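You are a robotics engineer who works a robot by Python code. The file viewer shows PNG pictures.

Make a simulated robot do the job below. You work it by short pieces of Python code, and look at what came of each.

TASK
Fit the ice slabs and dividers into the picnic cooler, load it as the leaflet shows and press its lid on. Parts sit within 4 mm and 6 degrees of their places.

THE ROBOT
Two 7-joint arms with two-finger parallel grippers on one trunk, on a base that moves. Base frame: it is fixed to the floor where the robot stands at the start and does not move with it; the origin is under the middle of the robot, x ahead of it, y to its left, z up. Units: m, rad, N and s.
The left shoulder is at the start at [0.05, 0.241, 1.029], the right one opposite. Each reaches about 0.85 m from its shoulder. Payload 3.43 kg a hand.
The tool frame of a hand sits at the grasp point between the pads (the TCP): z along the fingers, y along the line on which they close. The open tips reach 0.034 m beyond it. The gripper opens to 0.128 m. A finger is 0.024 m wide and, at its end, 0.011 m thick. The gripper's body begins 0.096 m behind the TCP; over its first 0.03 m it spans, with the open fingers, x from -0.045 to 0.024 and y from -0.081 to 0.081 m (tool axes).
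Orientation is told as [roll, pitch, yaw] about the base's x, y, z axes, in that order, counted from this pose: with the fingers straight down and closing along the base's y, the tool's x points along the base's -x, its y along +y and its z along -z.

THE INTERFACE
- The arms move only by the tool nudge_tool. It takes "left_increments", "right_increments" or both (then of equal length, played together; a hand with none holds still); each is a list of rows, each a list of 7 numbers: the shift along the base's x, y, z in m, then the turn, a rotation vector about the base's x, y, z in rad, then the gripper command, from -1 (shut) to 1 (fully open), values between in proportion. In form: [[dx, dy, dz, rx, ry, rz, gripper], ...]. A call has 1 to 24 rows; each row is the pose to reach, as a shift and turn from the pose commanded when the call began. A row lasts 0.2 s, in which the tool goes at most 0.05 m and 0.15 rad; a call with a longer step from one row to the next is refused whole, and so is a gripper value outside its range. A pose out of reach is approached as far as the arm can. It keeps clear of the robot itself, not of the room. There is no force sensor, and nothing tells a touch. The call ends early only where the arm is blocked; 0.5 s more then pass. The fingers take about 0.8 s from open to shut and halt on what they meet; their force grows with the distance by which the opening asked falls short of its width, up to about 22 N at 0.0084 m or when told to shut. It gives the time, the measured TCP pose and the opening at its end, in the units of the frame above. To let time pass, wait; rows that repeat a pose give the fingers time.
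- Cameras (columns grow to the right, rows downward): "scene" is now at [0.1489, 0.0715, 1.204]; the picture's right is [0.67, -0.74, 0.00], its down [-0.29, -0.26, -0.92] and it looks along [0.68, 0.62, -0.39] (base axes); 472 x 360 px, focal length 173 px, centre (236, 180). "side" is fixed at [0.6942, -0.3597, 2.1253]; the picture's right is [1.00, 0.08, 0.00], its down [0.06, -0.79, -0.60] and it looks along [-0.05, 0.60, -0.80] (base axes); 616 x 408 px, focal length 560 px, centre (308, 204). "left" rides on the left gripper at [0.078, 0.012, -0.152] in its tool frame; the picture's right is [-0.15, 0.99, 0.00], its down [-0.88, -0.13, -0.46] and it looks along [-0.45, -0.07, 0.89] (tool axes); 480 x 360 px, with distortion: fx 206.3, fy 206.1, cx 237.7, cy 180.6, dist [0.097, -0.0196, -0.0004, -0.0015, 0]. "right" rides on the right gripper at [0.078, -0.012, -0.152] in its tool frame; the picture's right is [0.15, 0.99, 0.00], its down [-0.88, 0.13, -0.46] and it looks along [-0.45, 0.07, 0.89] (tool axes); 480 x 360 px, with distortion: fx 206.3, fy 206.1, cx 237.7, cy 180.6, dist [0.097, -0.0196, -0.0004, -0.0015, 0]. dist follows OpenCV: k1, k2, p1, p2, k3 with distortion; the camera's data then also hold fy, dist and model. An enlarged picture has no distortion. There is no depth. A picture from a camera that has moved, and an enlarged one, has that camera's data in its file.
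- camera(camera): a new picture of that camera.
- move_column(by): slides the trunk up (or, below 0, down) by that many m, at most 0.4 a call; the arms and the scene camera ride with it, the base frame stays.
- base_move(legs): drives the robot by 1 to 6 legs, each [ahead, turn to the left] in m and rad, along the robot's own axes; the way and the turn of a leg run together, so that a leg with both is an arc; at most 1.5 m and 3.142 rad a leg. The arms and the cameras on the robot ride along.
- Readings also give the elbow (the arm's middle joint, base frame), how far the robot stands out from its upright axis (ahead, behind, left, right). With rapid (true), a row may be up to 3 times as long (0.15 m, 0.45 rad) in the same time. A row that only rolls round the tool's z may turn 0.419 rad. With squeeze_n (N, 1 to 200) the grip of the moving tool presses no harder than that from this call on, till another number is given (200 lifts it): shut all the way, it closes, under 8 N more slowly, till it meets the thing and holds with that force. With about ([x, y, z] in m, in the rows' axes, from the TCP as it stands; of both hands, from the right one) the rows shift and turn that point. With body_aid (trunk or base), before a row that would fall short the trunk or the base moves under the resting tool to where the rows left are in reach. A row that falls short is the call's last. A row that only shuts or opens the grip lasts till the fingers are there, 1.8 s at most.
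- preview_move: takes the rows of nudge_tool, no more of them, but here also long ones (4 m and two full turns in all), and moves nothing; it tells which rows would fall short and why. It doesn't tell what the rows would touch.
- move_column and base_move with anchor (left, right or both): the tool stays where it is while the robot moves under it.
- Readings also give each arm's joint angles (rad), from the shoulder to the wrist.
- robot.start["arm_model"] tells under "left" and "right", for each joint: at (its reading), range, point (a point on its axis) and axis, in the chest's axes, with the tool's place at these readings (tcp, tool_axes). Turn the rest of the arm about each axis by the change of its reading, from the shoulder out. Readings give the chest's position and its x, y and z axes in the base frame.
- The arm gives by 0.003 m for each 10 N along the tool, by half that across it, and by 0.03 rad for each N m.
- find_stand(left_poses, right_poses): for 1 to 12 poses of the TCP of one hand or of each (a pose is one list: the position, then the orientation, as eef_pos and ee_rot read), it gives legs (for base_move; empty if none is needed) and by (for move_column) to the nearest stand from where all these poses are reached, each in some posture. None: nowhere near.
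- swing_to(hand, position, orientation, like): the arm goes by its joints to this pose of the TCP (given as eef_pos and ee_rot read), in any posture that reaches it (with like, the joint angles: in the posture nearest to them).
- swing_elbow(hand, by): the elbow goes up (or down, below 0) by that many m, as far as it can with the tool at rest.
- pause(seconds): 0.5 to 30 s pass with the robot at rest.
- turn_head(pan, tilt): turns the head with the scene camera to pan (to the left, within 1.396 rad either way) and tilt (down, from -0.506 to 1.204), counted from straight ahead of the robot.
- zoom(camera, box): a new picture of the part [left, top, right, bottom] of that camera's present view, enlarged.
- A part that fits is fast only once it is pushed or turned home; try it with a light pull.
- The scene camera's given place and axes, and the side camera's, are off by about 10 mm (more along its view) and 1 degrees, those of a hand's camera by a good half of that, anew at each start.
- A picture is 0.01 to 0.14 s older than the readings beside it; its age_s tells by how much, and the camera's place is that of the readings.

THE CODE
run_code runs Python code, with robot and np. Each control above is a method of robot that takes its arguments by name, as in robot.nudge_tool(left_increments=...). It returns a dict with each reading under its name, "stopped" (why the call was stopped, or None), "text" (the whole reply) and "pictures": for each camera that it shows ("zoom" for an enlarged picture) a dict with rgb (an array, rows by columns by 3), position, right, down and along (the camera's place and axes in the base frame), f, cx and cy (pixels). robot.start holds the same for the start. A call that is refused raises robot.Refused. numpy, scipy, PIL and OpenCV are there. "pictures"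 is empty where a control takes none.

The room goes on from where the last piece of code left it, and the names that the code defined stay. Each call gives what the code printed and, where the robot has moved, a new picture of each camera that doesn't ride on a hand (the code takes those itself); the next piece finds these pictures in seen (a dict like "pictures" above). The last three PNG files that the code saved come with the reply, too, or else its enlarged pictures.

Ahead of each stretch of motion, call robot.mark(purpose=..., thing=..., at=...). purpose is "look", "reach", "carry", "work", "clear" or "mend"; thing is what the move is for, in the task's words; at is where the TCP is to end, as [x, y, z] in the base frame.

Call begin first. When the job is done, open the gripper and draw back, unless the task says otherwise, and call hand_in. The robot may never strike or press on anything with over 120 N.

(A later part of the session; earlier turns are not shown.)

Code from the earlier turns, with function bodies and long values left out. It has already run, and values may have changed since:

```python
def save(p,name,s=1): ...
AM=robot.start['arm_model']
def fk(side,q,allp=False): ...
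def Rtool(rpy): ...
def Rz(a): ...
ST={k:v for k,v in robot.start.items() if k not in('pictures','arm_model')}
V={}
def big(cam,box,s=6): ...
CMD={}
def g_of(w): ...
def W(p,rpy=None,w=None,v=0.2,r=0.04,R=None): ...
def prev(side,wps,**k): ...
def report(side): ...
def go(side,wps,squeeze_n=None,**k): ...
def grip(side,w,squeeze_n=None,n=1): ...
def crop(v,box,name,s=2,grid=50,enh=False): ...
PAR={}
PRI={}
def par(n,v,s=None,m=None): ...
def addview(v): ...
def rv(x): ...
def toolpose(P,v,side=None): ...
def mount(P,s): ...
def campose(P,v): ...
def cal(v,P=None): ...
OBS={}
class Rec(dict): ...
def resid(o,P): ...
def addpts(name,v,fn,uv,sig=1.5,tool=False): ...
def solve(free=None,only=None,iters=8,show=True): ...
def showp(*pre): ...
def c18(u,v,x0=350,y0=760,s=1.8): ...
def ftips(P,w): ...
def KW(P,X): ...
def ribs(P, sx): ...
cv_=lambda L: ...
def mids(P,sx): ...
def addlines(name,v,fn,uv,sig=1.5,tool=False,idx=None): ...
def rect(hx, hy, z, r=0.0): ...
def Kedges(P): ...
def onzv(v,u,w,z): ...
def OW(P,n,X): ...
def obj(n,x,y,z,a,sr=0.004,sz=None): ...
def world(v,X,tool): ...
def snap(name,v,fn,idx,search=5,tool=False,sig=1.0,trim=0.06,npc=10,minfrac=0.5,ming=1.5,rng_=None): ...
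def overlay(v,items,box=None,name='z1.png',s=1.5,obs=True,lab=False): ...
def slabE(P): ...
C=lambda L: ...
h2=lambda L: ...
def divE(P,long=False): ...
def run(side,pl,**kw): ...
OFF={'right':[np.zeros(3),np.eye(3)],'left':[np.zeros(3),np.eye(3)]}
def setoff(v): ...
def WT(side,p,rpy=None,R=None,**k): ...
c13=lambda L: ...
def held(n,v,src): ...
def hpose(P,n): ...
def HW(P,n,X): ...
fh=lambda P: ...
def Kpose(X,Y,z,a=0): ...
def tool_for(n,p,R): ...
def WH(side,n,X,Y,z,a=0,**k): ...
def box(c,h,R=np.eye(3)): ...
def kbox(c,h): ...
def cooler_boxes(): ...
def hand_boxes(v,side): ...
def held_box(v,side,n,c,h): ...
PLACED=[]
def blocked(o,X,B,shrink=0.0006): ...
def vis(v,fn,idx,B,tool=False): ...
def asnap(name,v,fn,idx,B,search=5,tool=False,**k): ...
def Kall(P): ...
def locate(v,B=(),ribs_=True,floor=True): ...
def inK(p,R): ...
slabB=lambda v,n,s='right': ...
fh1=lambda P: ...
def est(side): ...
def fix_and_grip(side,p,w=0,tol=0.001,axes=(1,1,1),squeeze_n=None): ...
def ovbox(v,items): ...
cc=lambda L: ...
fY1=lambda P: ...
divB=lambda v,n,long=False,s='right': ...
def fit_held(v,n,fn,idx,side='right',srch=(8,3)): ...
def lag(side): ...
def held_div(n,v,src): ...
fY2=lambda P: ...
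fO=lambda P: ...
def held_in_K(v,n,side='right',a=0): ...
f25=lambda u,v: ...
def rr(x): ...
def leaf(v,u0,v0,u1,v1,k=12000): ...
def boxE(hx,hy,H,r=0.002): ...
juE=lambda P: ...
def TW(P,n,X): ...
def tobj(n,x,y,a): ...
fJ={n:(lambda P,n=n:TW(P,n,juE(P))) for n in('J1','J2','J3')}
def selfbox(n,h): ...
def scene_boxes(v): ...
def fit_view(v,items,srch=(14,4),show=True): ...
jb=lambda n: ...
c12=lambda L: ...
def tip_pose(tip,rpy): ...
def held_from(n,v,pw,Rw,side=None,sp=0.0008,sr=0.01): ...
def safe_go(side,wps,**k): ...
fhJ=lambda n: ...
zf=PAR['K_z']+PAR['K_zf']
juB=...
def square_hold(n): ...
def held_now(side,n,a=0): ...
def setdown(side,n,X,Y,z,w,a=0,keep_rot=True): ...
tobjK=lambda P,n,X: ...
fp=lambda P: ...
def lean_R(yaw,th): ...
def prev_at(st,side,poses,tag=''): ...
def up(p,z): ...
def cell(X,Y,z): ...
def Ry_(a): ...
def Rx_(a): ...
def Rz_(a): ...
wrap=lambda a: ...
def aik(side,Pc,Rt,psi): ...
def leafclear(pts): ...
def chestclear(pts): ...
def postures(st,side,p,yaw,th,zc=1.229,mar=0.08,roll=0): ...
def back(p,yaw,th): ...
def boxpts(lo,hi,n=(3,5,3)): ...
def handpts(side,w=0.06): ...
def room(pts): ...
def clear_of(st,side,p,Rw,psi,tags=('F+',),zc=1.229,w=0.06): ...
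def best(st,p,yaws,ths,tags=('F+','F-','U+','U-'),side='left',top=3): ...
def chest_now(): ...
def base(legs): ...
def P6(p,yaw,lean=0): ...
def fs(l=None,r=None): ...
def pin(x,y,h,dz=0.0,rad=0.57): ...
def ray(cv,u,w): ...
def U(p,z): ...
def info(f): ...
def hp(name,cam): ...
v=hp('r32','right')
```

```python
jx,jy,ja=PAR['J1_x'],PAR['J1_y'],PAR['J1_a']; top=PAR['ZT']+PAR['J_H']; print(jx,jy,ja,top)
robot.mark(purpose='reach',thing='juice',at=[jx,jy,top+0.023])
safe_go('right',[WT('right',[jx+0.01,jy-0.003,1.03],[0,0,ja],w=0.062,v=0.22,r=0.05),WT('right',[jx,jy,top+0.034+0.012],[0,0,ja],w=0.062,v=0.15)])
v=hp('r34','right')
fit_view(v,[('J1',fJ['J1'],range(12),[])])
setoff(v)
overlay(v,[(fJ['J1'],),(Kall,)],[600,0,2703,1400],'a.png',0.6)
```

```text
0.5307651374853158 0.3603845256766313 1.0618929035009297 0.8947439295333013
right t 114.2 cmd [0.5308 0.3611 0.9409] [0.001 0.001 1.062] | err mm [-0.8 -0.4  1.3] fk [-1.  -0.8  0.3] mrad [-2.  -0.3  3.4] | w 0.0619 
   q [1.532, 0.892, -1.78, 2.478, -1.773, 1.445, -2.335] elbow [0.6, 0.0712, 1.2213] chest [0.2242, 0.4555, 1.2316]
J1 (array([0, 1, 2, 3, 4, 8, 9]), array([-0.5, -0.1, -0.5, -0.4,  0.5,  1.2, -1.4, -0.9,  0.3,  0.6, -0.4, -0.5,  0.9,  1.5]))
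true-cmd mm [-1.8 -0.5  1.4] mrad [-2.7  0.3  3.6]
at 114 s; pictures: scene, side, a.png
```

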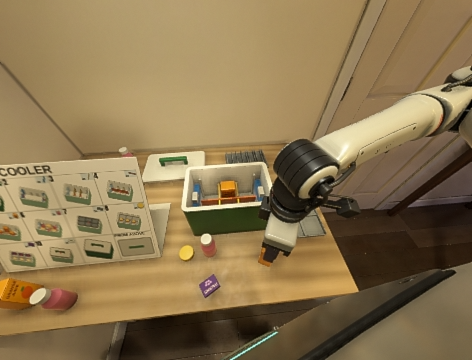

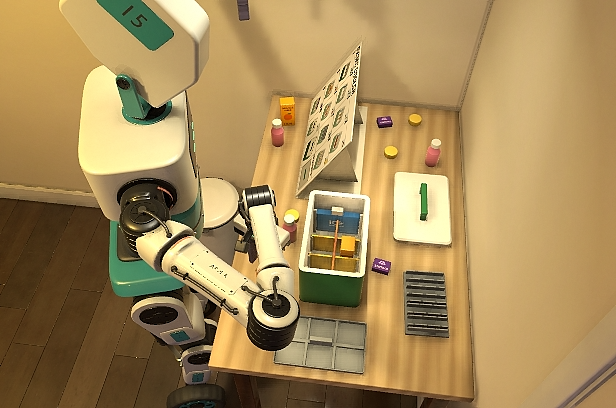

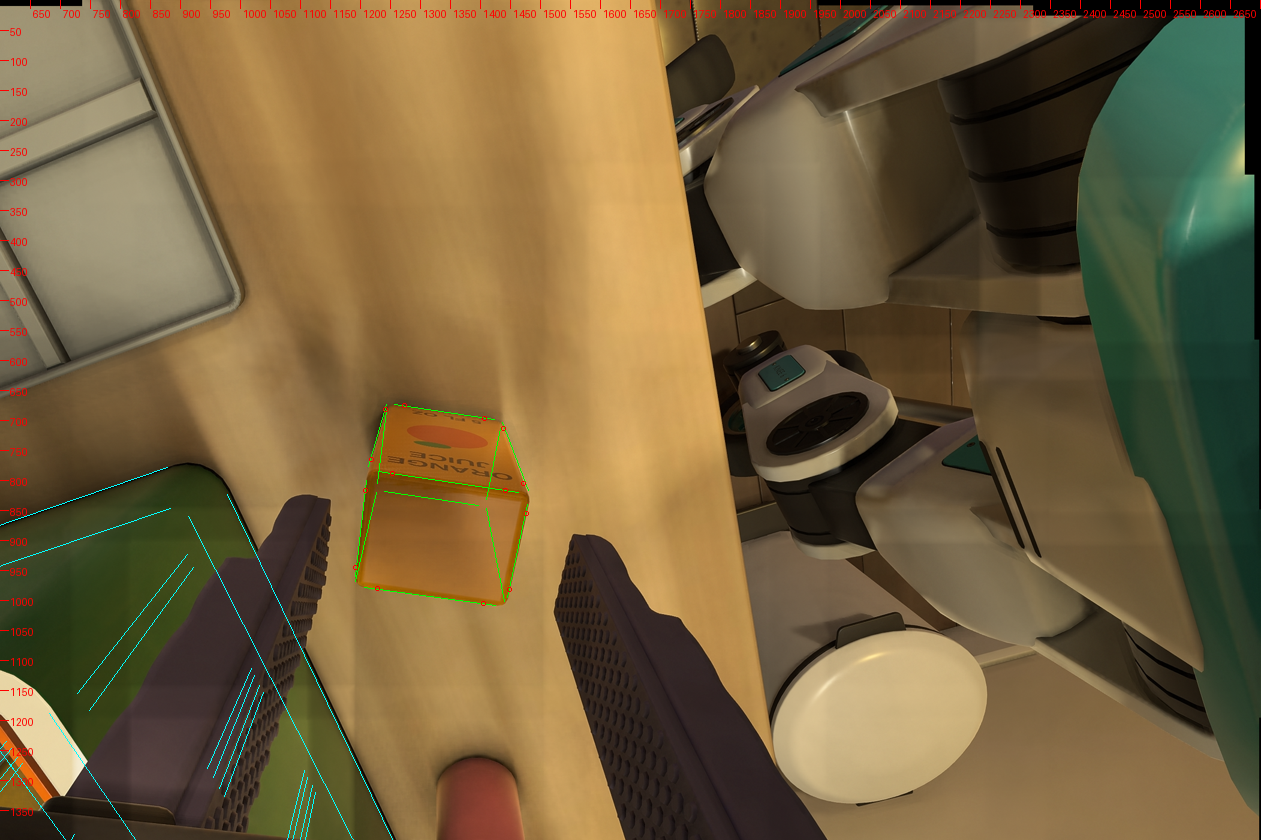

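```python
print({k:round(PAR[k],4) for k in PAR if k.startswith('f_') or k.startswith('hJ2')}, np.round(ftips(PAR,0.045),4))
pg=[jx,jy,top+0.034-0.0115]
safe_go('right',[WT('right',pg,[0,0,ja],w=0.062,v=0.08)])
fix_and_grip('right',pg,0,squeeze_n=15)
v=hp('r35','right')
fit_view(v,[('J1',fJ['J1'],range(12),[])])
held_from('hJ1',v,np.array([jx,jy,PAR['ZT']]),Rz(ja)); square_hold('hJ1')
print(hpose(PAR,'hJ1'))
overlay(v,[(fJ['J1'],),(fhJ('hJ1'),True)],[900,500,1900,1300],'a.png',0.8)
```

```text
{'f_y': np.float64(0.0008), 'f_x': np.float64(0.0001), 'f_w': np.float64(0.0118), 'f_z': np.float64(0.0342), 'hJ2_x': np.float64(-0.0141), 'hJ2_y': np.float64(0.0002), 'hJ2_z': np.float64(0.1115), 'hJ2_rx': np.float64(-0.0003), 'hJ2_ry': np.float64(-0.0062), 'hJ2_a': np.float64(-0.0005)} [[ 0.0119 -0.0233  0.0342]
 [-0.0117 -0.0233  0.0342]
 [ 0.0119  0.0233  0.0342]
 [-0.0117  0.0233  0.0342]]
right t 115.2 cmd [0.5325 0.3608 0.9159] [ 0.001 -0.002  1.058] | err mm [ 0.5 -0.  -0.2] fk [ 0.  -0.4 -1.1] mrad [ 2.3  0.9 -3.3] | w 0.0619 
   q [1.466, 0.892, -1.826, 2.449, -1.878, 1.405, -2.337] elbow [0.5969, 0.0708, 1.204] chest [0.2242, 0.4556, 1.2316]
left over mm [-2.1 -0.3  1.9]
right t 116.4 cmd [0.5305 0.3606 0.9178] [ 0.001 -0.002  1.058] | err mm [-0.1 -0.8 -0.2] fk [-0.3  0.7 -0.5] mrad [ 5.8 -1.  -1.3] | w 0.0456 
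   q [1.47, 0.89, -1.822, 2.459, -1.874, 1.408, -2.327] elbow [0.5981, 0.0725, 1.2059] chest [0.2242, 0.4555, 1.2316]
J1 (array([0, 1, 4, 5, 8, 9]), array([-0.4,  0.1,  0.2, -0.1,  0.7,  1.3, -2.1, -2. ,  1.1, -1.6,  1.7, -0.1]))
(array([0.0004, 0.    , 0.1185]), array([[-1.   ,  0.   , -0.008],
       [ 0.   ,  1.   ,  0.   ],
       [ 0.008,  0.   , -1.   ]]))
at 116 s; pictures: scene, side, a.png
```

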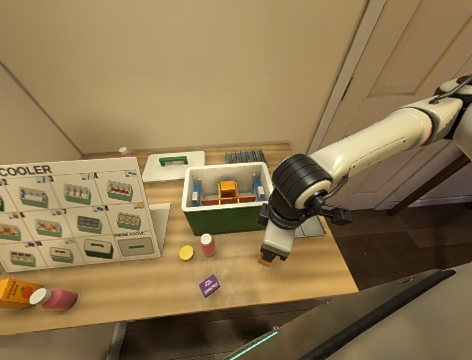

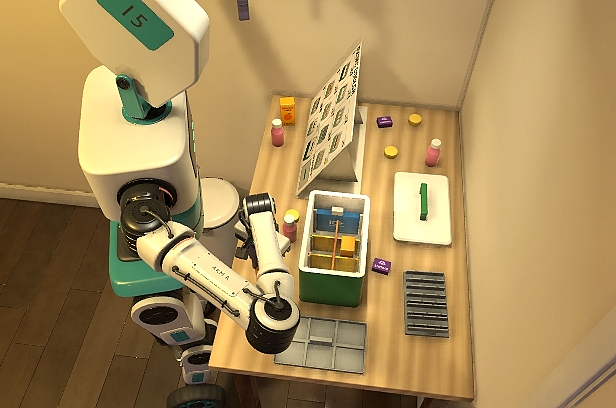

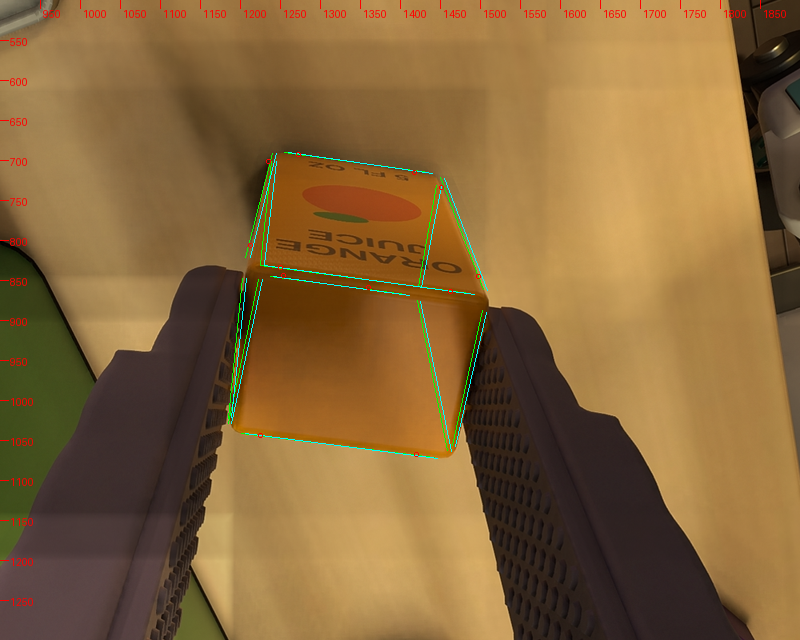

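```python
X,Y=-0.0325,-0.0595
pt=tool_for('hJ1',*Kpose(X,Y,zf))[0]
robot.mark(purpose='carry',thing='juice',at=[float(t) for t in pt])
safe_go('right',[WT('right',[jx+0.005,jy+0.002,1.098],[0,0,ja-0.35],v=0.2,r=0.04),WH('right','hJ1',X,Y,0.969,v=0.18)])
v=hp('r36','right')
fit_held(v,'hJ1',fhJ('hJ1'),range(12))
locate(v,[juB(v,'hJ1')]); setoff(v); held_in_K(v,'hJ1')
overlay(v,[(Kall,),(fhJ('hJ1'),True)],[600,300,2703,1500],'a.png',0.6)
```

```text
right t 119.4 cmd [0.667  0.3918 1.0861] [ 0.003 -0.008 -0.04 ] | err mm [ 1.3 -1.4 -0.3] fk [1.6 0.  0.4] mrad [-2.7 -0.7 -2.8] | w 0.0456 
   q [1.854, 0.792, -1.609, 1.953, -1.335, 1.644, -1.663] elbow [0.6058, 0.0945, 1.2948] chest [0.2246, 0.4571, 1.2305]
hJ1 edges [0, 1, 3, 4, 5, 6, 7, 8] [ 0.8  0.4 -0.4 -2.  -1.6 -0.2 -0.6 -0.8  1.7  1.3 -1.   2.4  2.  -1.5  2.7  0.7]
hJ1_x=0.1±0.2, hJ1_y=-0.3±0.1, hJ1_z=117.5±0.4, hJ1_rx=-0.3±1.4, hJ1_ry=-7.5±1.7, hJ1_a=0.7±1.8
Traceback (most recent call last):
  File "code26", line 47, in locate
    I=asnap('K@'+v,v,Kall,idx,B,srch)
  File "code26", line 40, in asnap
    r=vis(v,fn,idx,B,tool);return snap(name,v,fn,list(r),search,tool,rng_=r,**k)
  File "code26", line 28, in vis
    Q=X[i][0]+np.outer(ts,X[i][1]-X[i][0]);ok=~blocked(pos,Q,B)&((Q-pos)@R[:,2]>0.02)
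                                               ~~~~~~~^^^^^^^^^
  File "code26", line 20, in blocked
    for c,h,R in B:
        ^^^^^
ValueError: not enough values to unpack (expected 3, got 1)
at 119 s; pictures: scene, side, 1228_zoom.png, 1229_zoom.png, 1230_zoom.png
```

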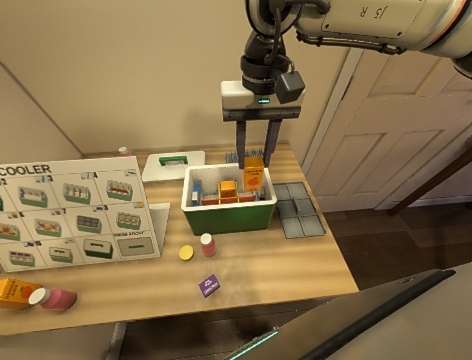

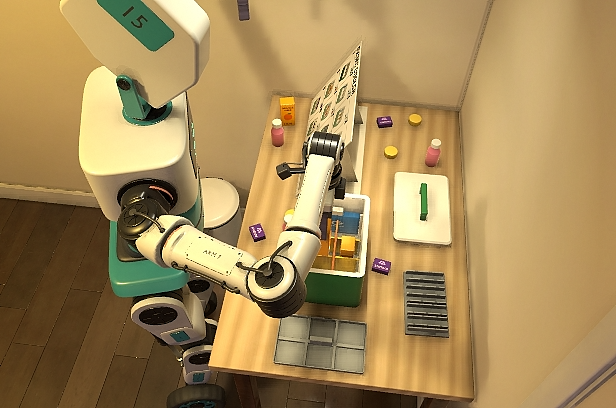

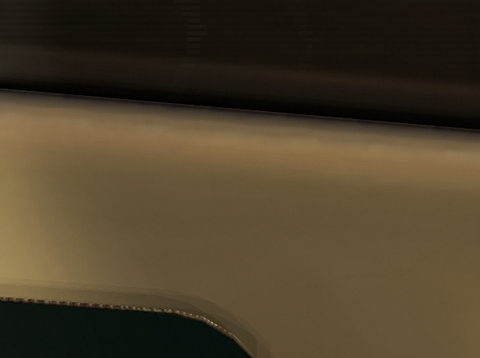

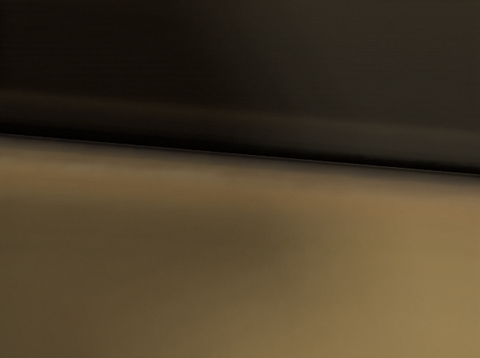

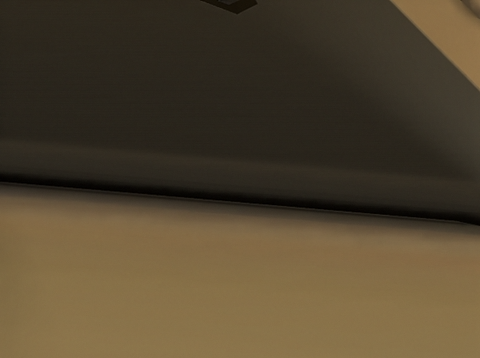

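```python
locate(v,juB(v,'hJ1')); setoff(v); held_in_K(v,'hJ1')
overlay(v,[(Kall,),(fhJ('hJ1'),True)],[600,300,2703,1500],'a.png',0.6)
```

```text
cooler edges [0, 1, 2, 3, 5, 12, 13, 22, 34, 35] rms 0.69
true-cmd mm [ 1.8 -1.5 -0. ] mrad [-2.6 -0.7 -3.5]
hJ1 in cooler mm [-28.5 -60.7 968.6] mrad [-0.2 -8.5 -6.4]
at 119 s; pictures: a.png
```

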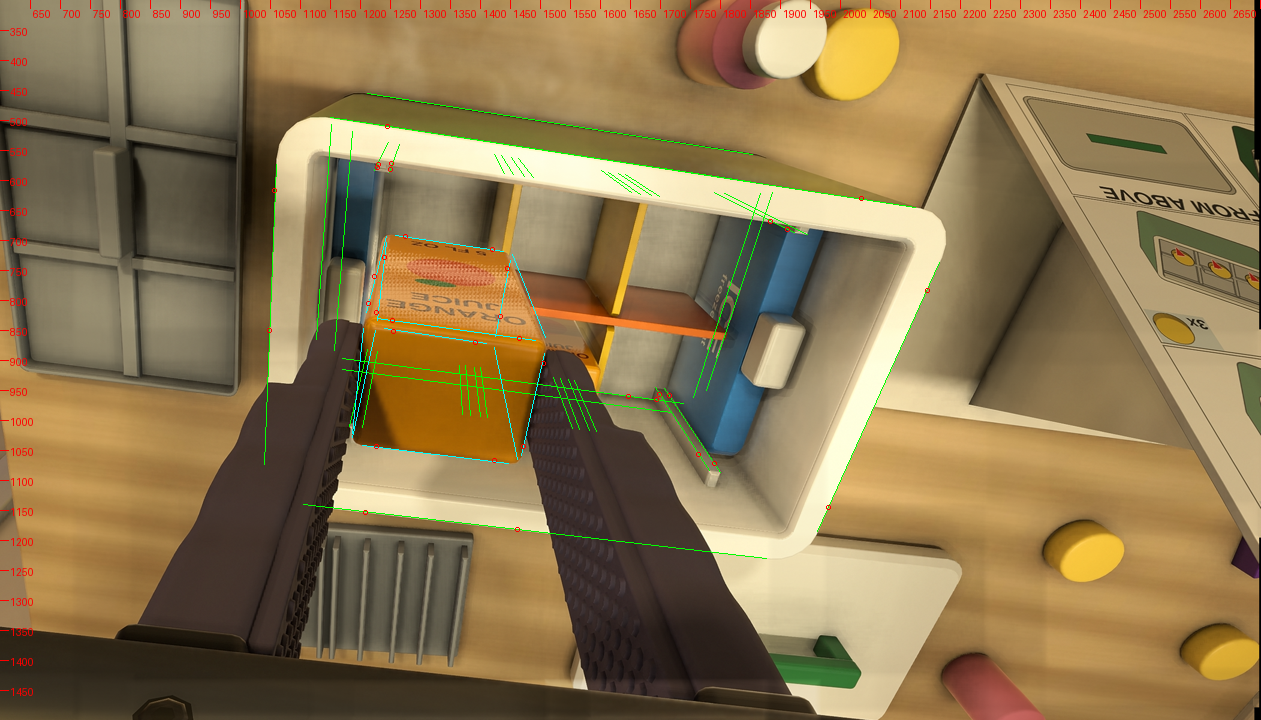

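```python
def calm(side,k=0.5):
    """keep the camera-found part of the offset, and only part of the tracking error (it changes with each move)"""
    OFF[side][0]=OFF[side][0]-(1-k)*(est(side)[0]-CMD[side][0]) if isinstance(est(side),tuple) else OFF[side][0]-(1-k)*(est(side)-CMD[side][0])
print(est('right'),OFF['right'][0]); calm('right'); print(OFF['right'][0])
safe_go('right',[WH('right','hJ1',X,Y,0.93,v=0.12),WH('right','hJ1',X,Y,zf+0.003,v=0.12)])
v=hp('r37','right')
fit_held(v,'hJ1',fhJ('hJ1'),range(12))
locate(v,juB(v,'hJ1')); setoff(v); held_in_K(v,'hJ1')
overlay(v,[(Kall,),(fhJ('hJ1'),True)],[400,300,2703,1700],'a.png',0.5)
```

```text
(array([0.6684, 0.391 , 1.0861]), array([[-0.999 ,  0.043 ,  0.009 ],
       [ 0.043 ,  0.9991, -0.0004],
       [-0.009 ,  0.    , -1.    ]])) [ 0.0018 -0.0015 -0.    ]
[ 0.0011 -0.001  -0.    ]
right t 121.5 cmd [0.6647 0.3926 0.9338] [ 0.003  0.    -0.034] | err mm [ 0.2 -3.4  0.8] fk [ 0.5 -2.6  0.9] mrad [ 2.1 -2.4  0.8] | w 0.0456 
   q [1.578, 0.789, -1.784, 1.983, -1.651, 1.375, -1.637] elbow [0.6158, 0.1002, 1.2275] chest [0.2246, 0.455, 1.2322]
hJ1 edges [1, 3, 5, 6] [ 0.2 -0.5 -1.4 -0.  -0.4  0.1  2.1  2.3]
hJ1_x=0.2±0.1, hJ1_y=-0.5±0.1, hJ1_z=117.2±0.4, hJ1_rx=-2.2±1.2, hJ1_ry=-7.7±1.4, hJ1_a=-0.1±1.7
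cooler edges [0, 2, 3, 5, 25, 26, 27, 29, 34, 35] rms 0.94
true-cmd mm [ 1.  -2.   1.1] mrad [ 1.8 -3.1  1.2]
hJ1 in cooler mm [-32.4 -60.1 817.7] mrad [ 2.5 -2.4  3.9]
at 121 s; pictures: scene, side, a.png
```

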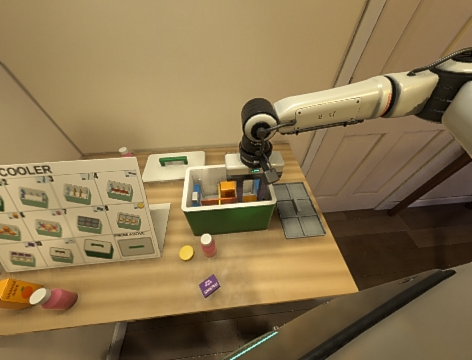

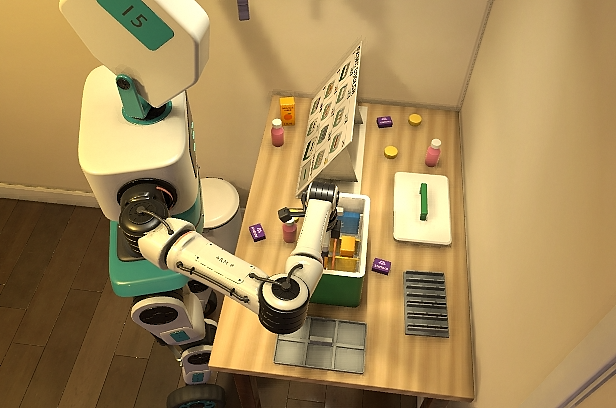

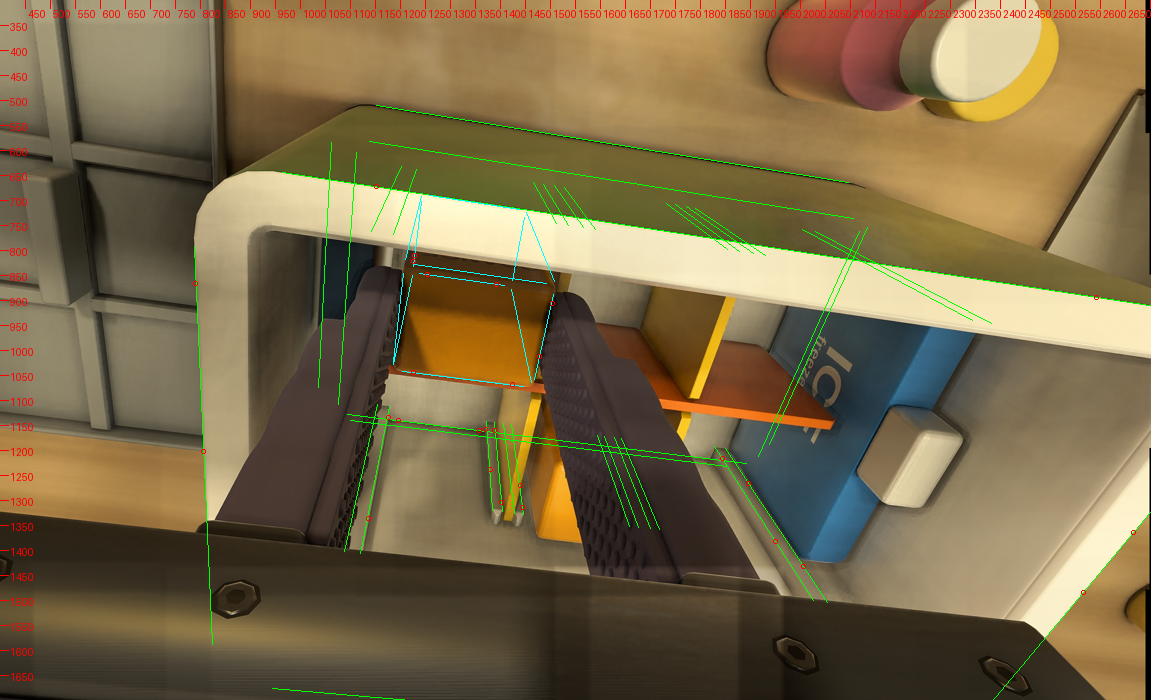

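```python
setdown('right','hJ1',X,Y,zf-0.0003,0.055)
held_now('right','hJ1')
p=CMD['right'][0].copy()
robot.mark(purpose='clear',thing='juice',at=[0.66,0.27,1.06])
safe_go('right',[W([p[0],p[1],1.045],w=0.055,v=0.15,r=0.035),W([0.66,0.27,1.06],[0,0,-0.036],w=0.055,v=0.2)])
V['s38']=big('scene',[150,130,330,260]); addview('s38'); locate('s38')
for n,(a,b) in {'pJ1':(X,Y)}.items(): tobj(n,a,b,0)
fP=lambda n:(lambda P:tobjK(P,n,juE(P)))
overlay('s38',[(Kall,),(fP('pJ1'),),(fP('pJ2'),)],None,'a.png',1.5,obs=False)
```

```text
right t 122.5 cmd [0.6646 0.3933 0.9291] [ 0.003  0.    -0.034] | err mm [ 0.7 -4.   0.6] fk [-0.2 -2.3  0.8] mrad [ 2.  -4.4  0.8] | w 0.0547 
   q [1.567, 0.785, -1.787, 1.981, -1.663, 1.368, -1.635] elbow [0.6142, 0.0985, 1.2247] chest [0.2244, 0.455, 1.2322]
by readings mm [-33.  -60.8 812.6] mrad [ 2.8 -3.6  3.5]
right t 125.4 cmd [0.66 0.27 1.06] [ 0.     0.    -0.036] | err mm [-0.5 -1.4  0.9] fk [-0.4 -0.7  0.1] mrad [ 4.9 -2.2  3. ] | w 0.0547 
   q [1.826, 1.203, -1.625, 2.128, -1.398, 1.674, -1.909] elbow [0.5332, -0.0015, 1.2612] chest [0.2238, 0.4557, 1.2287]
cooler edges [0, 1, 2, 3, 5, 24, 25, 27, 28, 31, 32, 34, 35] rms 1.01
at 125 s; pictures: scene, side, a.png
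```

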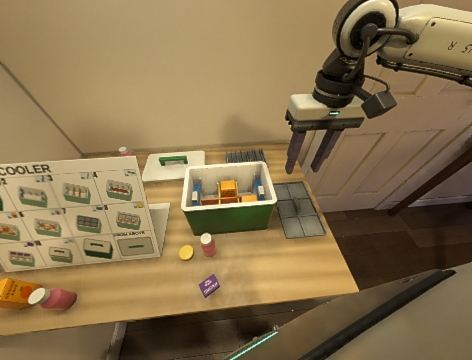

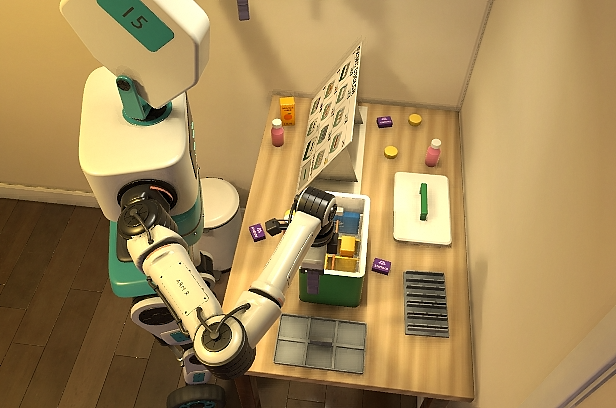

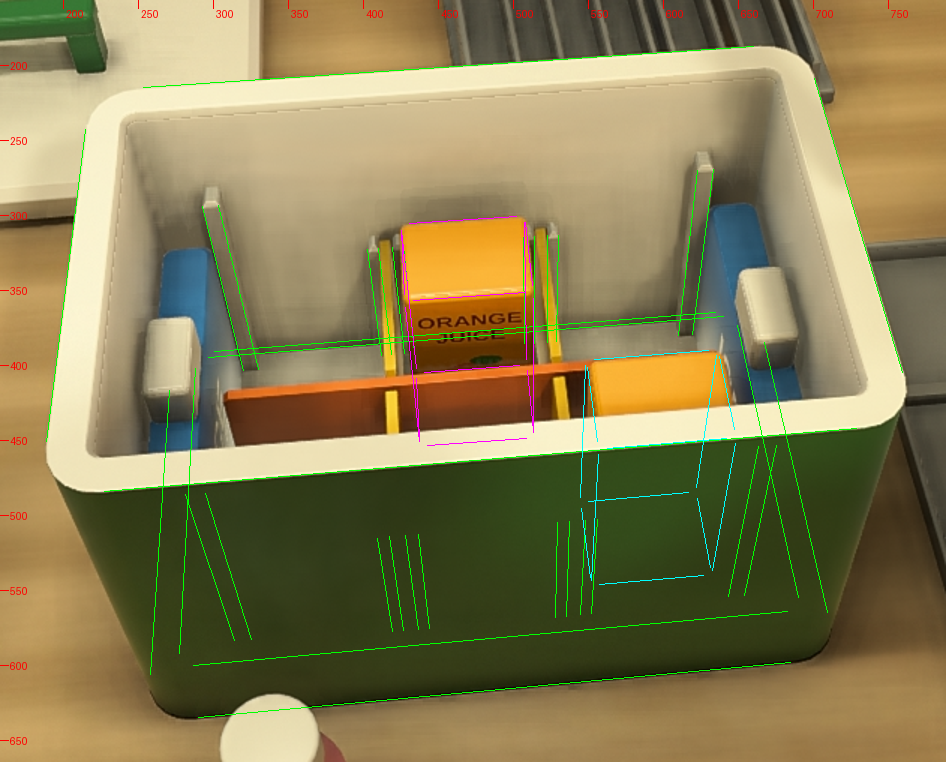

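```python
PLACED.append(lambda: kbox([-0.0328,-0.0605,zf+0.047],[0.0178,0.0226,0.047]))
print(PLACED[-2](),PLACED[-1]())
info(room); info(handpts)
def chest():
    return np.array(ST['chest position']),np.array(ST['chest axes']).T
def sols(side,p,R,psi):
    c,A=chest(); return aik(side,A.T@(np.array(p)-c),A.T@R,psi)
print(sols('left',[0.5,0.95,1.1],Rtool([0,0,np.radians(100)]),np.radians(90)))
print(AM['left'].keys() if isinstance(AM['left'],dict) else AM['left'])
```

```text
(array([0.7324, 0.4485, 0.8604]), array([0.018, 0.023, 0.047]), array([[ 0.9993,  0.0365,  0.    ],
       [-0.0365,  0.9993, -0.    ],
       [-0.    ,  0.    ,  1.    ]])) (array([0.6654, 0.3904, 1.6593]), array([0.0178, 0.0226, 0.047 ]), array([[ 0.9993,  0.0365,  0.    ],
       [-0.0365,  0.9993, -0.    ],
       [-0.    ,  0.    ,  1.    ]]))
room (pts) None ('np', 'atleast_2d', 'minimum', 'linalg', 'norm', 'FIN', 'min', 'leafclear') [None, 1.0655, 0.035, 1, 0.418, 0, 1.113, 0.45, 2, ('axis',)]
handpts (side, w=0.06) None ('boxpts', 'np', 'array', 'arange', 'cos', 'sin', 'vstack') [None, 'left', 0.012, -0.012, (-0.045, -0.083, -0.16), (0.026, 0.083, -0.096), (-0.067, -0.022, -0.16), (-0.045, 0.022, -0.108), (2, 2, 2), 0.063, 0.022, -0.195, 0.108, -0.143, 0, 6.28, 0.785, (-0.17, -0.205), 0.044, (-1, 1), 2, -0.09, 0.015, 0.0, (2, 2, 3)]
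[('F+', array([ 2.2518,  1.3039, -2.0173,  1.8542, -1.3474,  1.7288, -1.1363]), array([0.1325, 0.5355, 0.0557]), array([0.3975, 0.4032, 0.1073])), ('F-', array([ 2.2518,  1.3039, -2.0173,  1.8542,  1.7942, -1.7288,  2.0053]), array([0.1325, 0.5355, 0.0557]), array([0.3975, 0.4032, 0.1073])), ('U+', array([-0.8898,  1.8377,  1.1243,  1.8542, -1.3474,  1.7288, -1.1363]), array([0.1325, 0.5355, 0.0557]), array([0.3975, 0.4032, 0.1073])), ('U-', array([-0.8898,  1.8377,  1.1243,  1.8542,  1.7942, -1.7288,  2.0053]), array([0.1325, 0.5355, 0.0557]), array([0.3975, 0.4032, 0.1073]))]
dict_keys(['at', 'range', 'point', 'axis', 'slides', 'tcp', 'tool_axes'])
at 125 s; pictures: none, as the robot has not moved
```

```python
PLACED[-1]=lambda: kbox([-0.0328,-0.0605,zf-PAR['K_z']+0.047],[0.0178,0.0226,0.047]); print(PLACED[-1]()[0])
print(np.round(AM['left']['range'],2).tolist())
def armpts(side,q,w=0.06,cA=None):
    c,A=cA if cA else chest(); p,R,J=fk(side,np.array(q),True); J=np.array(J)@A.T+c
    p=A@p+c; R=A@R
    t=np.linspace(0,1,12)[:,None]
    up_=J[1]+t*(J[3]-J[1]); fo=J[3]+t*(J[5]-J[3])
    pts=np.vstack([up_,fo]); rad=np.r_[np.full(11,0.047),0.065,0.065,np.full(10,0.042),0.055]
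    return p,R,pts,rad,handpts(side,w)@R.T+p,J
def clr(side,q,w=0.06,cA=None):
    p,R,pts,rad,hpt,J=armpts(side,q,w,cA)
    l1,w1=room(pts); l2,w2=room(hpt)
    return dict(tcp=p.round(3),elb=J[3].round(3),arm_leaf=round(float((l1-rad).min()),3),arm_wall=round(float((w1-rad).min()),3),hand_leaf=round(float(l2.min()),3),hand_wall=round(float(w2.min()),3),low=round(float(hpt[:,2].min()),3))
qa=np.array(ST['left_joint angles'])
ja3=PAR['J3_a']+np.pi; print(np.degrees(ja3))
for p in ([0.515,0.983,0.945],[0.50,0.95,1.05]):
  for psi in (75,85,95,105):
    s_=[s for s in sols('left',p,Rtool([0,0,ja3]),np.radians(psi)) if s[0]=='F+'][0]
    print(p,psi,s_[1].round(2),clr('left',s_[1]))
qb=[s for s in sols('left',[0.50,0.95,1.05],Rtool([0,0,ja3]),np.radians(100)) if s[0]=='F+'][0][1]
for t in np.linspace(0,1,9): print(round(t,2),clr('left',qa+t*(qb-qa),0.128))
```

```text
[0.6654 0.3904 0.8603]
[[-1.15, 2.97], [-0.4, 2.57], [-2.57, 2.57], [0.03, 2.51], [-2.86, 2.86], [-2.01, 2.01], [-3.0, 3.0]]
100.38479625868868
Traceback (most recent call last):
  File "code87", line 20, in <module>
    print(p,psi,s_[1].round(2),clr('left',s_[1]))
                               ~~~^^^^^^^^^^^^^^
  File "code87", line 12, in clr
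    p,R,pts,rad,hpt,J=armpts(side,q,w,cA)
                      ~~~~~~^^^^^^^^^^^^^
  File "code87", line 5, in armpts
    c,A=cA if cA else chest(); p,R,J=fk(side,np.array(q),True); J=np.array(J)@A.T+c
                               ^^^^^
ValueError: too many values to unpack (expected 3)
at 125 s; pictures: none, as the robot has not moved
```

```python
def armpts(side,q,w=0.06,cA=None):
    c,A=cA if cA else chest(); o=fk(side,np.array(q),True); p,R,J=o[:3]; J=np.array(J)@A.T+c
    p=A@p+c; R=A@R
    t=np.linspace(0,1,12)[:,None]
    up_=J[1]+t*(J[3]-J[1]); fo=J[3]+t*(J[5]-J[3])
    pts=np.vstack([up_,fo]); rad=np.r_[np.full(11,0.047),0.065,0.065,np.full(10,0.042),0.055]
    return p,R,pts,rad,handpts(side,w)@R.T+p,J
for p in ([0.515,0.983,0.945],[0.50,0.95,1.05]):
  for psi in (75,85,95,105):
    s_=[s for s in sols('left',p,Rtool([0,0,ja3]),np.radians(psi)) if s[0]=='F+'][0]
    print(p,psi,s_[1].round(2),clr('left',s_[1]))
qb=[s for s in sols('left',[0.50,0.95,1.05],Rtool([0,0,ja3]),np.radians(100)) if s[0]=='F+'][0][1]
for t in np.linspace(0,1,9): print(round(t,2),clr('left',qa+t*(qb-qa),0.128))
```

```text
[0.515, 0.983, 0.945] 75 [ 2.01  1.28 -2.25  1.76 -1.5   1.3  -1.23] {'tcp': array([0.515, 0.983, 0.945]), 'elb': array([0.226, 1.01 , 1.261]), 'arm_leaf': 0.193, 'arm_wall': 0.046, 'hand_leaf': 0.09, 'hand_wall': 0.058, 'low': 0.945}
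[0.515, 0.983, 0.945] 85 [ 1.54  1.33 -1.68  1.76 -1.61  1.43 -1.22] {'tcp': array([0.515, 0.983, 0.945]), 'elb': array([0.219, 1.012, 1.223]), 'arm_leaf': 0.193, 'arm_wall': 0.044, 'hand_leaf': 0.09, 'hand_wall': 0.058, 'low': 0.945}
[0.515, 0.983, 0.945] 95 [ 1.01  1.3  -1.06  1.76 -1.71  1.57 -1.24] {'tcp': array([0.515, 0.983, 0.945]), 'elb': array([0.215, 1.009, 1.185]), 'arm_leaf': 0.193, 'arm_wall': 0.047, 'hand_leaf': 0.09, 'hand_wall': 0.058, 'low': 0.945}
[0.515, 0.983, 0.945] 105 [ 0.69  1.21 -0.64  1.76 -1.82  1.7  -1.26] {'tcp': array([0.515, 0.983, 0.945]), 'elb': array([0.217, 1.001, 1.147]), 'arm_leaf': 0.193, 'arm_wall': 0.055, 'hand_leaf': 0.09, 'hand_wall': 0.058, 'low': 0.945}
[0.5, 0.95, 1.05] 75 [ 2.59  1.22 -2.59  1.9  -1.3   1.44 -1.16] {'tcp': array([0.5 , 0.95, 1.05]), 'elb': array([0.205, 0.999, 1.319]), 'arm_leaf': 0.267, 'arm_wall': 0.058, 'hand_leaf': 0.154, 'hand_wall': 0.091, 'low': 1.05}
[0.5, 0.95, 1.05] 85 [ 2.26  1.32 -2.18  1.9  -1.4   1.58 -1.13] {'tcp': array([0.5 , 0.95, 1.05]), 'elb': array([0.205, 1.008, 1.279]), 'arm_leaf': 0.267, 'arm_wall': 0.049, 'hand_leaf': 0.154, 'hand_wall': 0.091, 'low': 1.05}
[0.5, 0.95, 1.05] 95 [ 1.66  1.36 -1.49  1.9  -1.5   1.73 -1.11] {'tcp': array([0.5 , 0.95, 1.05]), 'elb': array([0.21 , 1.012, 1.238]), 'arm_leaf': 0.267, 'arm_wall': 0.044, 'hand_leaf': 0.154, 'hand_wall': 0.091, 'low': 1.05}
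[0.5, 0.95, 1.05] 105 [ 1.12  1.3  -0.85  1.9  -1.59  1.87 -1.11] {'tcp': array([0.5 , 0.95, 1.05]), 'elb': array([0.219, 1.01 , 1.198]), 'arm_leaf': 0.267, 'arm_wall': 0.046, 'hand_leaf': 0.154, 'hand_wall': 0.091, 'low': 1.05}
0.0 {'tcp': array([0.429, 0.845, 1.364]), 'elb': array([0.171, 0.906, 1.459]), 'arm_leaf': 0.483, 'arm_wall': 0.151, 'hand_leaf': 0.402, 'hand_wall': 0.176, 'low': 1.364}
0.12 {'tcp': array([0.406, 0.91 , 1.341]), 'elb': array([0.132, 0.927, 1.428]), 'arm_leaf': 0.483, 'arm_wall': 0.132, 'hand_leaf': 0.389, 'hand_wall': 0.109, 'low': 1.337}
0.25 {'tcp': array([0.387, 0.961, 1.302]), 'elb': array([0.105, 0.946, 1.39 ]), 'arm_leaf': 0.483, 'arm_wall': 0.088, 'hand_leaf': 0.37, 'hand_wall': 0.063, 'low': 1.294}
0.38 {'tcp': array([0.377, 0.994, 1.252]), 'elb': array([0.092, 0.964, 1.347]), 'arm_leaf': 0.483, 'arm_wall': 0.046, 'hand_leaf': 0.342, 'hand_wall': 0.037, 'low': 1.241}
0.5 {'tcp': array([0.382, 1.01 , 1.197]), 'elb': array([0.094, 0.98 , 1.306]), 'arm_leaf': 0.47, 'arm_wall': 0.021, 'hand_leaf': 0.307, 'hand_wall': 0.016, 'low': 1.187}
0.62 {'tcp': array([0.401, 1.009, 1.146]), 'elb': array([0.11 , 0.993, 1.268]), 'arm_leaf': 0.417, 'arm_wall': 0.015, 'hand_leaf': 0.263, 'hand_wall': 0.015, 'low': 1.138}
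0.75 {'tcp': array([0.43 , 0.996, 1.102]), 'elb': array([0.137, 1.004, 1.24 ]), 'arm_leaf': 0.361, 'arm_wall': 0.029, 'hand_leaf': 0.216, 'hand_wall': 0.027, 'low': 1.098}
0.88 {'tcp': array([0.464, 0.975, 1.07 ]), 'elb': array([0.173, 1.01 , 1.222]), 'arm_leaf': 0.309, 'arm_wall': 0.048, 'hand_leaf': 0.168, 'hand_wall': 0.053, 'low': 1.069}
1.0 {'tcp': array([0.5 , 0.95, 1.05]), 'elb': array([0.214, 1.012, 1.218]), 'arm_leaf': 0.267, 'arm_wall': 0.044, 'hand_leaf': 0.126, 'hand_wall': 0.091, 'low': 1.05}
at 125 s; pictures: none, as the robot has not moved
```

```python
res=[]
for px in (0.48,0.52,0.55):
 for py in (0.86,0.90,0.93):
  for pz in (1.08,1.15):
   for yw in (60,100):
    for psi in (95,105,115):
     ss=[s for s in sols('left',[px,py,pz],Rtool([0,0,np.radians(yw)]),np.radians(psi)) if s[0]=='F+']
     if not ss: continue
     qb=ss[0][1]; rg=np.array(AM['left']['range'])
     m=min((qb-rg[:,0]).min(),(rg[:,1]-qb).min())
     if m<0.08: continue
     cs=[clr('left',qa+t*(qb-qa),0.128) for t in np.linspace(0.2,1,9)]
     res.append((min(min(c['arm_wall'],c['hand_wall']) for c in cs),min(c['hand_wall'] for c in cs),min(c['hand_leaf'] for c in cs),px,py,pz,yw,psi,qb.round(2).tolist()))
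res.sort(reverse=True)
for r in res[:10]: print(r)
print()
for r in [r for r in res if r[4]>=0.9 and r[6]==100][:6]: print(r)
```

```text
(0.045, 0.058, 0.156, 0.48, 0.86, 1.08, 100, 105, [1.31, 1.24, -0.96, 2.15, -1.44, 1.92, -0.76])
(0.045, 0.049, 0.159, 0.48, 0.86, 1.08, 60, 105, [1.31, 1.24, -0.96, 2.15, -1.44, 1.92, -1.46])
(0.045, 0.047, 0.157, 0.48, 0.9, 1.08, 100, 105, [1.27, 1.31, -0.92, 2.06, -1.47, 1.92, -0.92])
(0.044, 0.048, 0.155, 0.48, 0.86, 1.08, 100, 95, [1.8, 1.29, -1.51, 2.15, -1.37, 1.77, -0.79])
(0.041, 0.041, 0.159, 0.48, 0.86, 1.08, 60, 95, [1.8, 1.29, -1.51, 2.15, -1.37, 1.77, -1.49])
(0.037, 0.037, 0.16, 0.48, 0.9, 1.08, 60, 105, [1.27, 1.31, -0.92, 2.06, -1.47, 1.92, -1.62])
(0.036, 0.039, 0.121, 0.52, 0.86, 1.08, 100, 105, [1.39, 1.13, -1.06, 2.01, -1.49, 1.92, -0.79])
(0.036, 0.036, 0.157, 0.48, 0.93, 1.08, 100, 105, [1.24, 1.35, -0.9, 1.99, -1.5, 1.92, -1.03])
(0.032, 0.045, 0.191, 0.48, 0.86, 1.15, 100, 95, [2.12, 1.23, -1.66, 2.05, -1.2, 1.87, -0.8])
(0.032, 0.036, 0.194, 0.48, 0.86, 1.15, 60, 95, [2.12, 1.23, -1.66, 2.05, -1.2, 1.87, -1.5])

(0.045, 0.047, 0.157, 0.48, 0.9, 1.08, 100, 105, [1.27, 1.31, -0.92, 2.06, -1.47, 1.92, -0.92])
(0.036, 0.036, 0.157, 0.48, 0.93, 1.08, 100, 105, [1.24, 1.35, -0.9, 1.99, -1.5, 1.92, -1.03])
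(0.03, 0.033, 0.157, 0.48, 0.9, 1.08, 100, 95, [1.87, 1.36, -1.6, 2.06, -1.39, 1.77, -0.94])
(0.026, 0.027, 0.122, 0.52, 0.9, 1.08, 100, 105, [1.38, 1.19, -1.05, 1.93, -1.51, 1.91, -0.94])
(0.017, 0.02, 0.157, 0.48, 0.93, 1.08, 100, 95, [1.93, 1.39, -1.68, 1.99, -1.41, 1.77, -1.05])
(0.016, 0.028, 0.192, 0.48, 0.9, 1.15, 100, 95, [2.24, 1.28, -1.81, 1.97, -1.23, 1.87, -0.95])
at 125 s; pictures: none, as the robot has not moved
```

```python
v=hp('l39','left')
print({k:round(PAR[k],4) for k in PAR if k.startswith('c_left')},{k:round(PAR[k],4) for k in PAR if k.startswith('c_right')},PRI.get('c_left0'),PRI.get('c_left3'),PRI.get('v_l39_0'),PRI.get('v_l39_3'))
overlay(v,[(Kall,),(fJ['J3'],),(lambda P:np.stack([ftips(P,0.128),ftips(P,0.128)[[1,0,3,2]]],1),True)],[0,0,2703,1500],'a.png',0.6)
```

```text
{'c_left0': np.float64(-0.0017), 'c_left1': np.float64(0.0003), 'c_left2': np.float64(-0.0033), 'c_left3': np.float64(-0.0127), 'c_left4': np.float64(-0.0005), 'c_left5': np.float64(-0.0049)} {'c_right0': np.float64(-0.0026), 'c_right1': np.float64(0.0012), 'c_right2': np.float64(0.0039), 'c_right3': np.float64(0.0057), 'c_right4': np.float64(0.0074), 'c_right5': np.float64(0.0015)} (0.0, 0.006) (0.0, 0.01) (0.0, 0.0008) (0.0, 0.0015)
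Traceback (most recent call last):
  File "code90", line 4, in <module>
    overlay(v,[(Kall,),(fJ['J3'],),(lambda P:np.stack([ftips(P,0.128),ftips(P,0.128)[[1,0,3,2]]],1),True)],[0,0,2703,1500],'a.png',0.6)
    ~~~~~~~^^^^^^^^^^^^^^^^^^^^^^^^^^^^^^^^^^^^^^^^^^^^^^^^^^^^^^^^^^^^^^^^^^^^^^^^^^^^^^^^^^^^^^^^^^^^^^^^^^^^^^^^^^^^^^^^^^^^^^^^^^^^
  File "code22", line 42, in overlay
    segs=[pj(p,pos,R,world(v,it[0](PAR) if callable(it[0]) else it[0],it[1] if len(it)>1 else False).reshape(-1,3)).reshape(-1,2,2) for it in items]
                             ~~~~~^^^^^
  File "code90", line 4, in <lambda>
    overlay(v,[(Kall,),(fJ['J3'],),(lambda P:np.stack([ftips(P,0.128),ftips(P,0.128)[[1,0,3,2]]],1),True)],[0,0,2703,1500],'a.png',0.6)
                                                                      ~~~~~~~~~~~~~~^^^^^^^^^^^
TypeError: list indices must be integers or slices, not list
at 125 s; pictures: 1343_zoom.png, 1344_zoom.png, 1345_zoom.png
```

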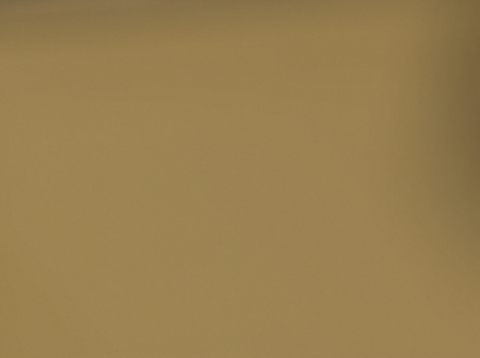

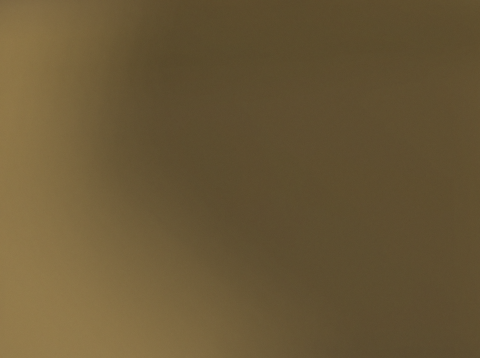

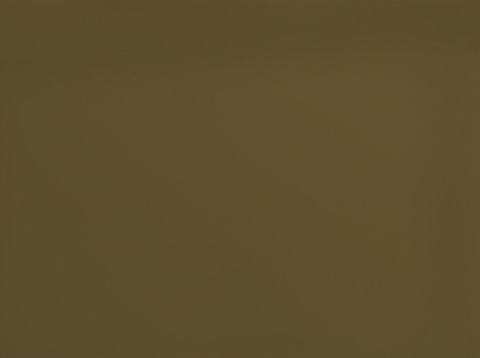

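```python
ftE=lambda w:(lambda P:np.array(ftips(P,w)).reshape(2,2,3))
overlay(v,[(Kall,),(fJ['J3'],),(ftE(0.128),True)],[0,0,2703,1500],'a.png',0.6)
print([ (k,o['v'],np.round(o['uv'],1).tolist()) for k,o in OBS.items() if o.get('tool') and 'f' in k.lower()[:2]][:3]); print(list(OBS.keys()))
```

```text
[]
['lf_br@s1', 'lf_br@d1', 'lf_br@r1', 'lf_br@l1', 'lf_tr@s1', 'lf_tr@d1', 'lf_tr@r1', 'lf_base@s1', 'lf_base@r1', 'lf_bl@s1', 'lf_bl@l1', 'B1@s1', 'B1@d1', 'B1@r1', 'B1@l1', 'B1@s0_a', 'B1@l0', 'B1@r0', 'C1@s1', 'C1@d1', 'C1@r1', 'C1@l1', 'C1@s0_a', 'C1@r0', 'B2@s1', 'B2@r1', 'B2@l1', 'B3@s1', 'B3@d1', 'B3@s0_a', 'B3@r2', 'tfl@s1', 'tfl@r1', 'tfl@l1', 'R1a@s1', 'R1a@d1', 'R1a@r1', 'R1a@l1', 'R1a@r0', 'R1b@s1', 'R1b@d1', 'R1b@r1', 'R1b@l1', 'R1b@r0', 'J2a@s1', 'J2a@r1', 'J2a@l1', 'J2a@d1', 'J2c@s1', 'J2c@r1', 'J2c@l1', 'J2c@d1', 'J2d@s1', 'J2d@r1', 'J2d@l1', 'J1a@s1', 'J1a@d1', 'J1a@s0_a', 'J1a@l0', 'J1b@s1', 'J1b@d1', 'J1b@s0_a', 'J1b@l0', 'J1c@s1', 'J1c@d1', 'J1c@s0_a', 'J1c@l0', 'J1d@s1', 'J1d@d1', 'J1d@s0_a', 'J1d@l0', 'I1@r2', 'I2@r2', 'trayh@s1', 'trayh@d1', 'trayh@s0_a', 'trayh@l0', 'trayh@r0', 'tnr@l0', 'tnr@r0', 'tips@r2', 'ribsN@r2', 'ribsF@r2', 'ribsF@s2', 'ribsF@r1', 'K@r2', 'K@s2', 'K@d1', 'I1@r3', 'I2@r3', 'I1@d3', 'I2@d3', 'tips@r3', 'tips2@r3', 'K@r3', 'R2a@r3', 'R2a@r2', 'R2a@d1', 'R2b@r3', 'R2b@r2', 'R2b@d1', 'R2c@r3', 'R2c@d1', 'R2d@r3', 'R2d@d1', 'O@d3', 'Y1@d3', 'Y2@d3', 'O@r3', 'Y1@r3', 'Y2@r3', 'O@r2', 'Y1@r2', 'Y2@r2', 'Y2@s3', 'Y1@s3', 'I1@r4', 'O@r4', 'hI2@r4', 'tips@r4', 'K@r5', 'hI2@r5', 'K@r6', 'K@r7', 'O@r8', 'R2a@r8', 'R2b@r8', 'hI1@r9', 'O@r9', 'R2a@r9', 'K@r10', 'K@r11', 'Y1@r12', 'O@r12', 'Y2@r12', 'tips@r12', 'K@r13', 'hY1@r13', 'K@r14', 'K@r15', 'K@s15', 'K@r16', 'Y2@r17', 'O@r17', 'K@r18', 'hY2@r18', 'K@r19', 'hY2@r19', 'O@r21', 'K@r22',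 'hO@r22', 'K@r23', 'J1e@s1', 'J1e@d1', 'J1e@r5', 'J2e@s1', 'J2e@d1', 'J2e@r1', 'J2e@l1', 'J3e@s1', 'J3e@l1', 'J2be@r25', 'J3e@r25', 'J2be@r26', 'K@r27', 'hJ2@r27', 'K@r28', 'K@r29', 'pJ2@r29', 'K@s30', 'K@r32', 'K@s33', 'J1e@r34', 'J1e@r35', 'hJ1@r36', 'K@r36', 'hJ1@r37', 'K@r37', 'K@s38']
at 125 s; pictures: a.png
```

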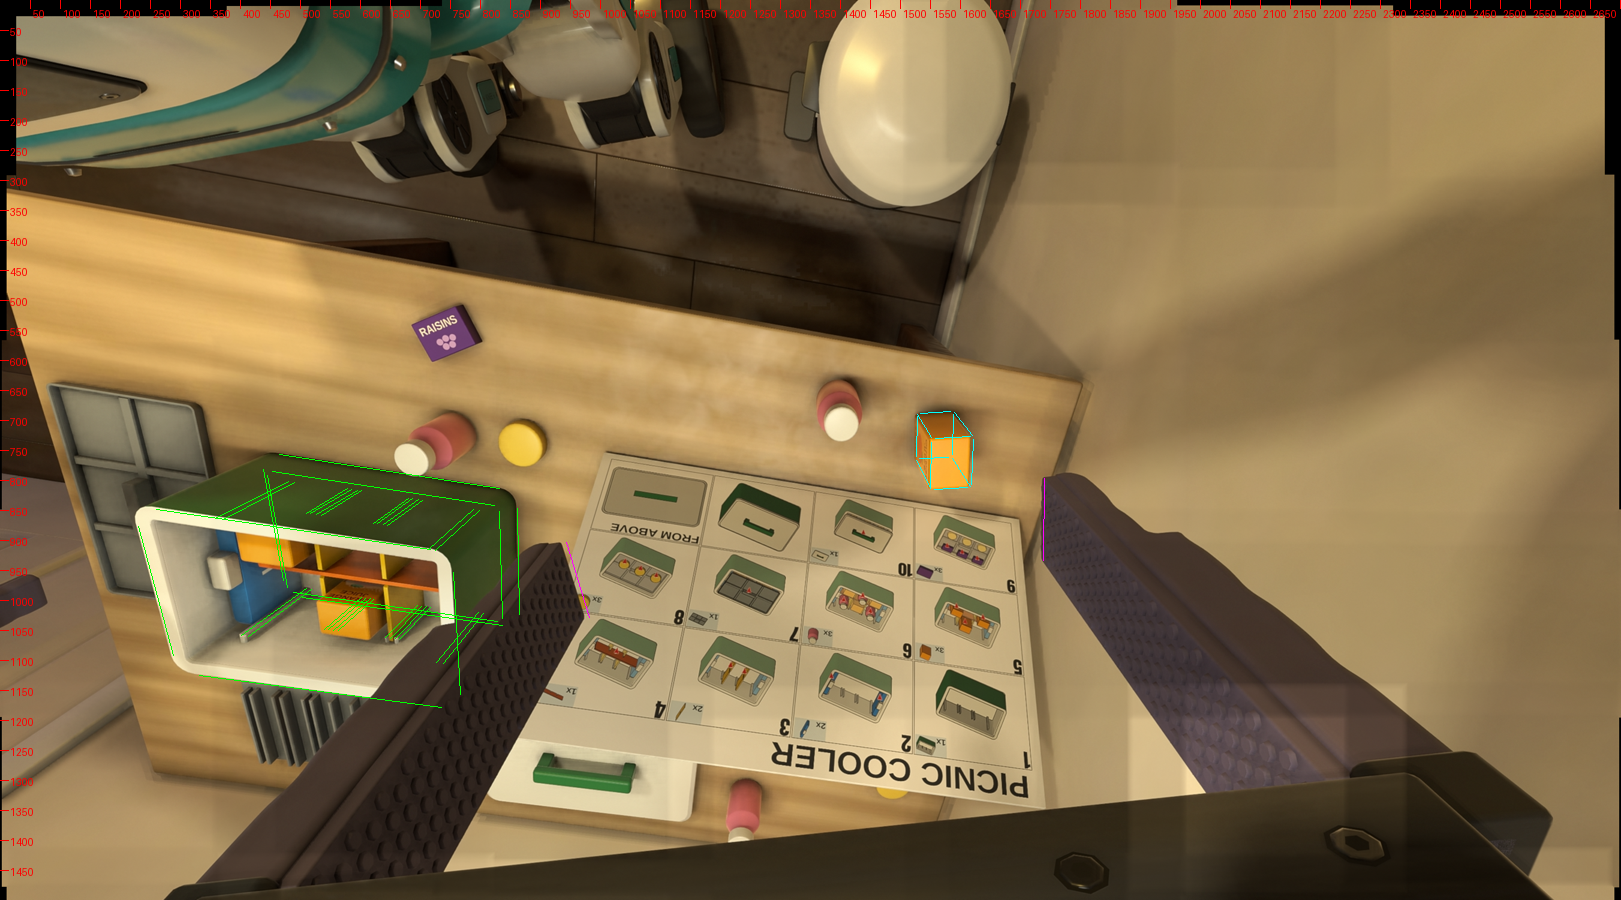

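```python
o=OBS['tips@r12']; print({k:(np.round(x,1).tolist() if isinstance(x,np.ndarray) else x) for k,x in o.items()})
o=OBS['tips@r2']; print({k:(np.round(x,1).tolist() if isinstance(x,np.ndarray) else x) for k,x in o.items()})
crop(v,[850,860,1050,1080],'a.png',4,20)
crop(v,[1680,760,1880,980],'b.png',4,20)
```

```text
{'kind': 'pt', 'v': 'r12', 'fn': <function <lambda> at 0x7f68fdd125c0>, 'uv': [[470.6, 646.2], [612.1, 667.7]], 'sig': 1.5, 'tool': True}
{'kind': 'pt', 'v': 'r2', 'fn': <function <lambda> at 0x7f68fdebee80>, 'uv': [[832.6, 801.4], [833.1, 945.9], [1655.3, 918.1], [1613.1, 1046.4]], 'sig': 1.5, 'tool': True}
at 125 s; pictures: a.png, b.png
```

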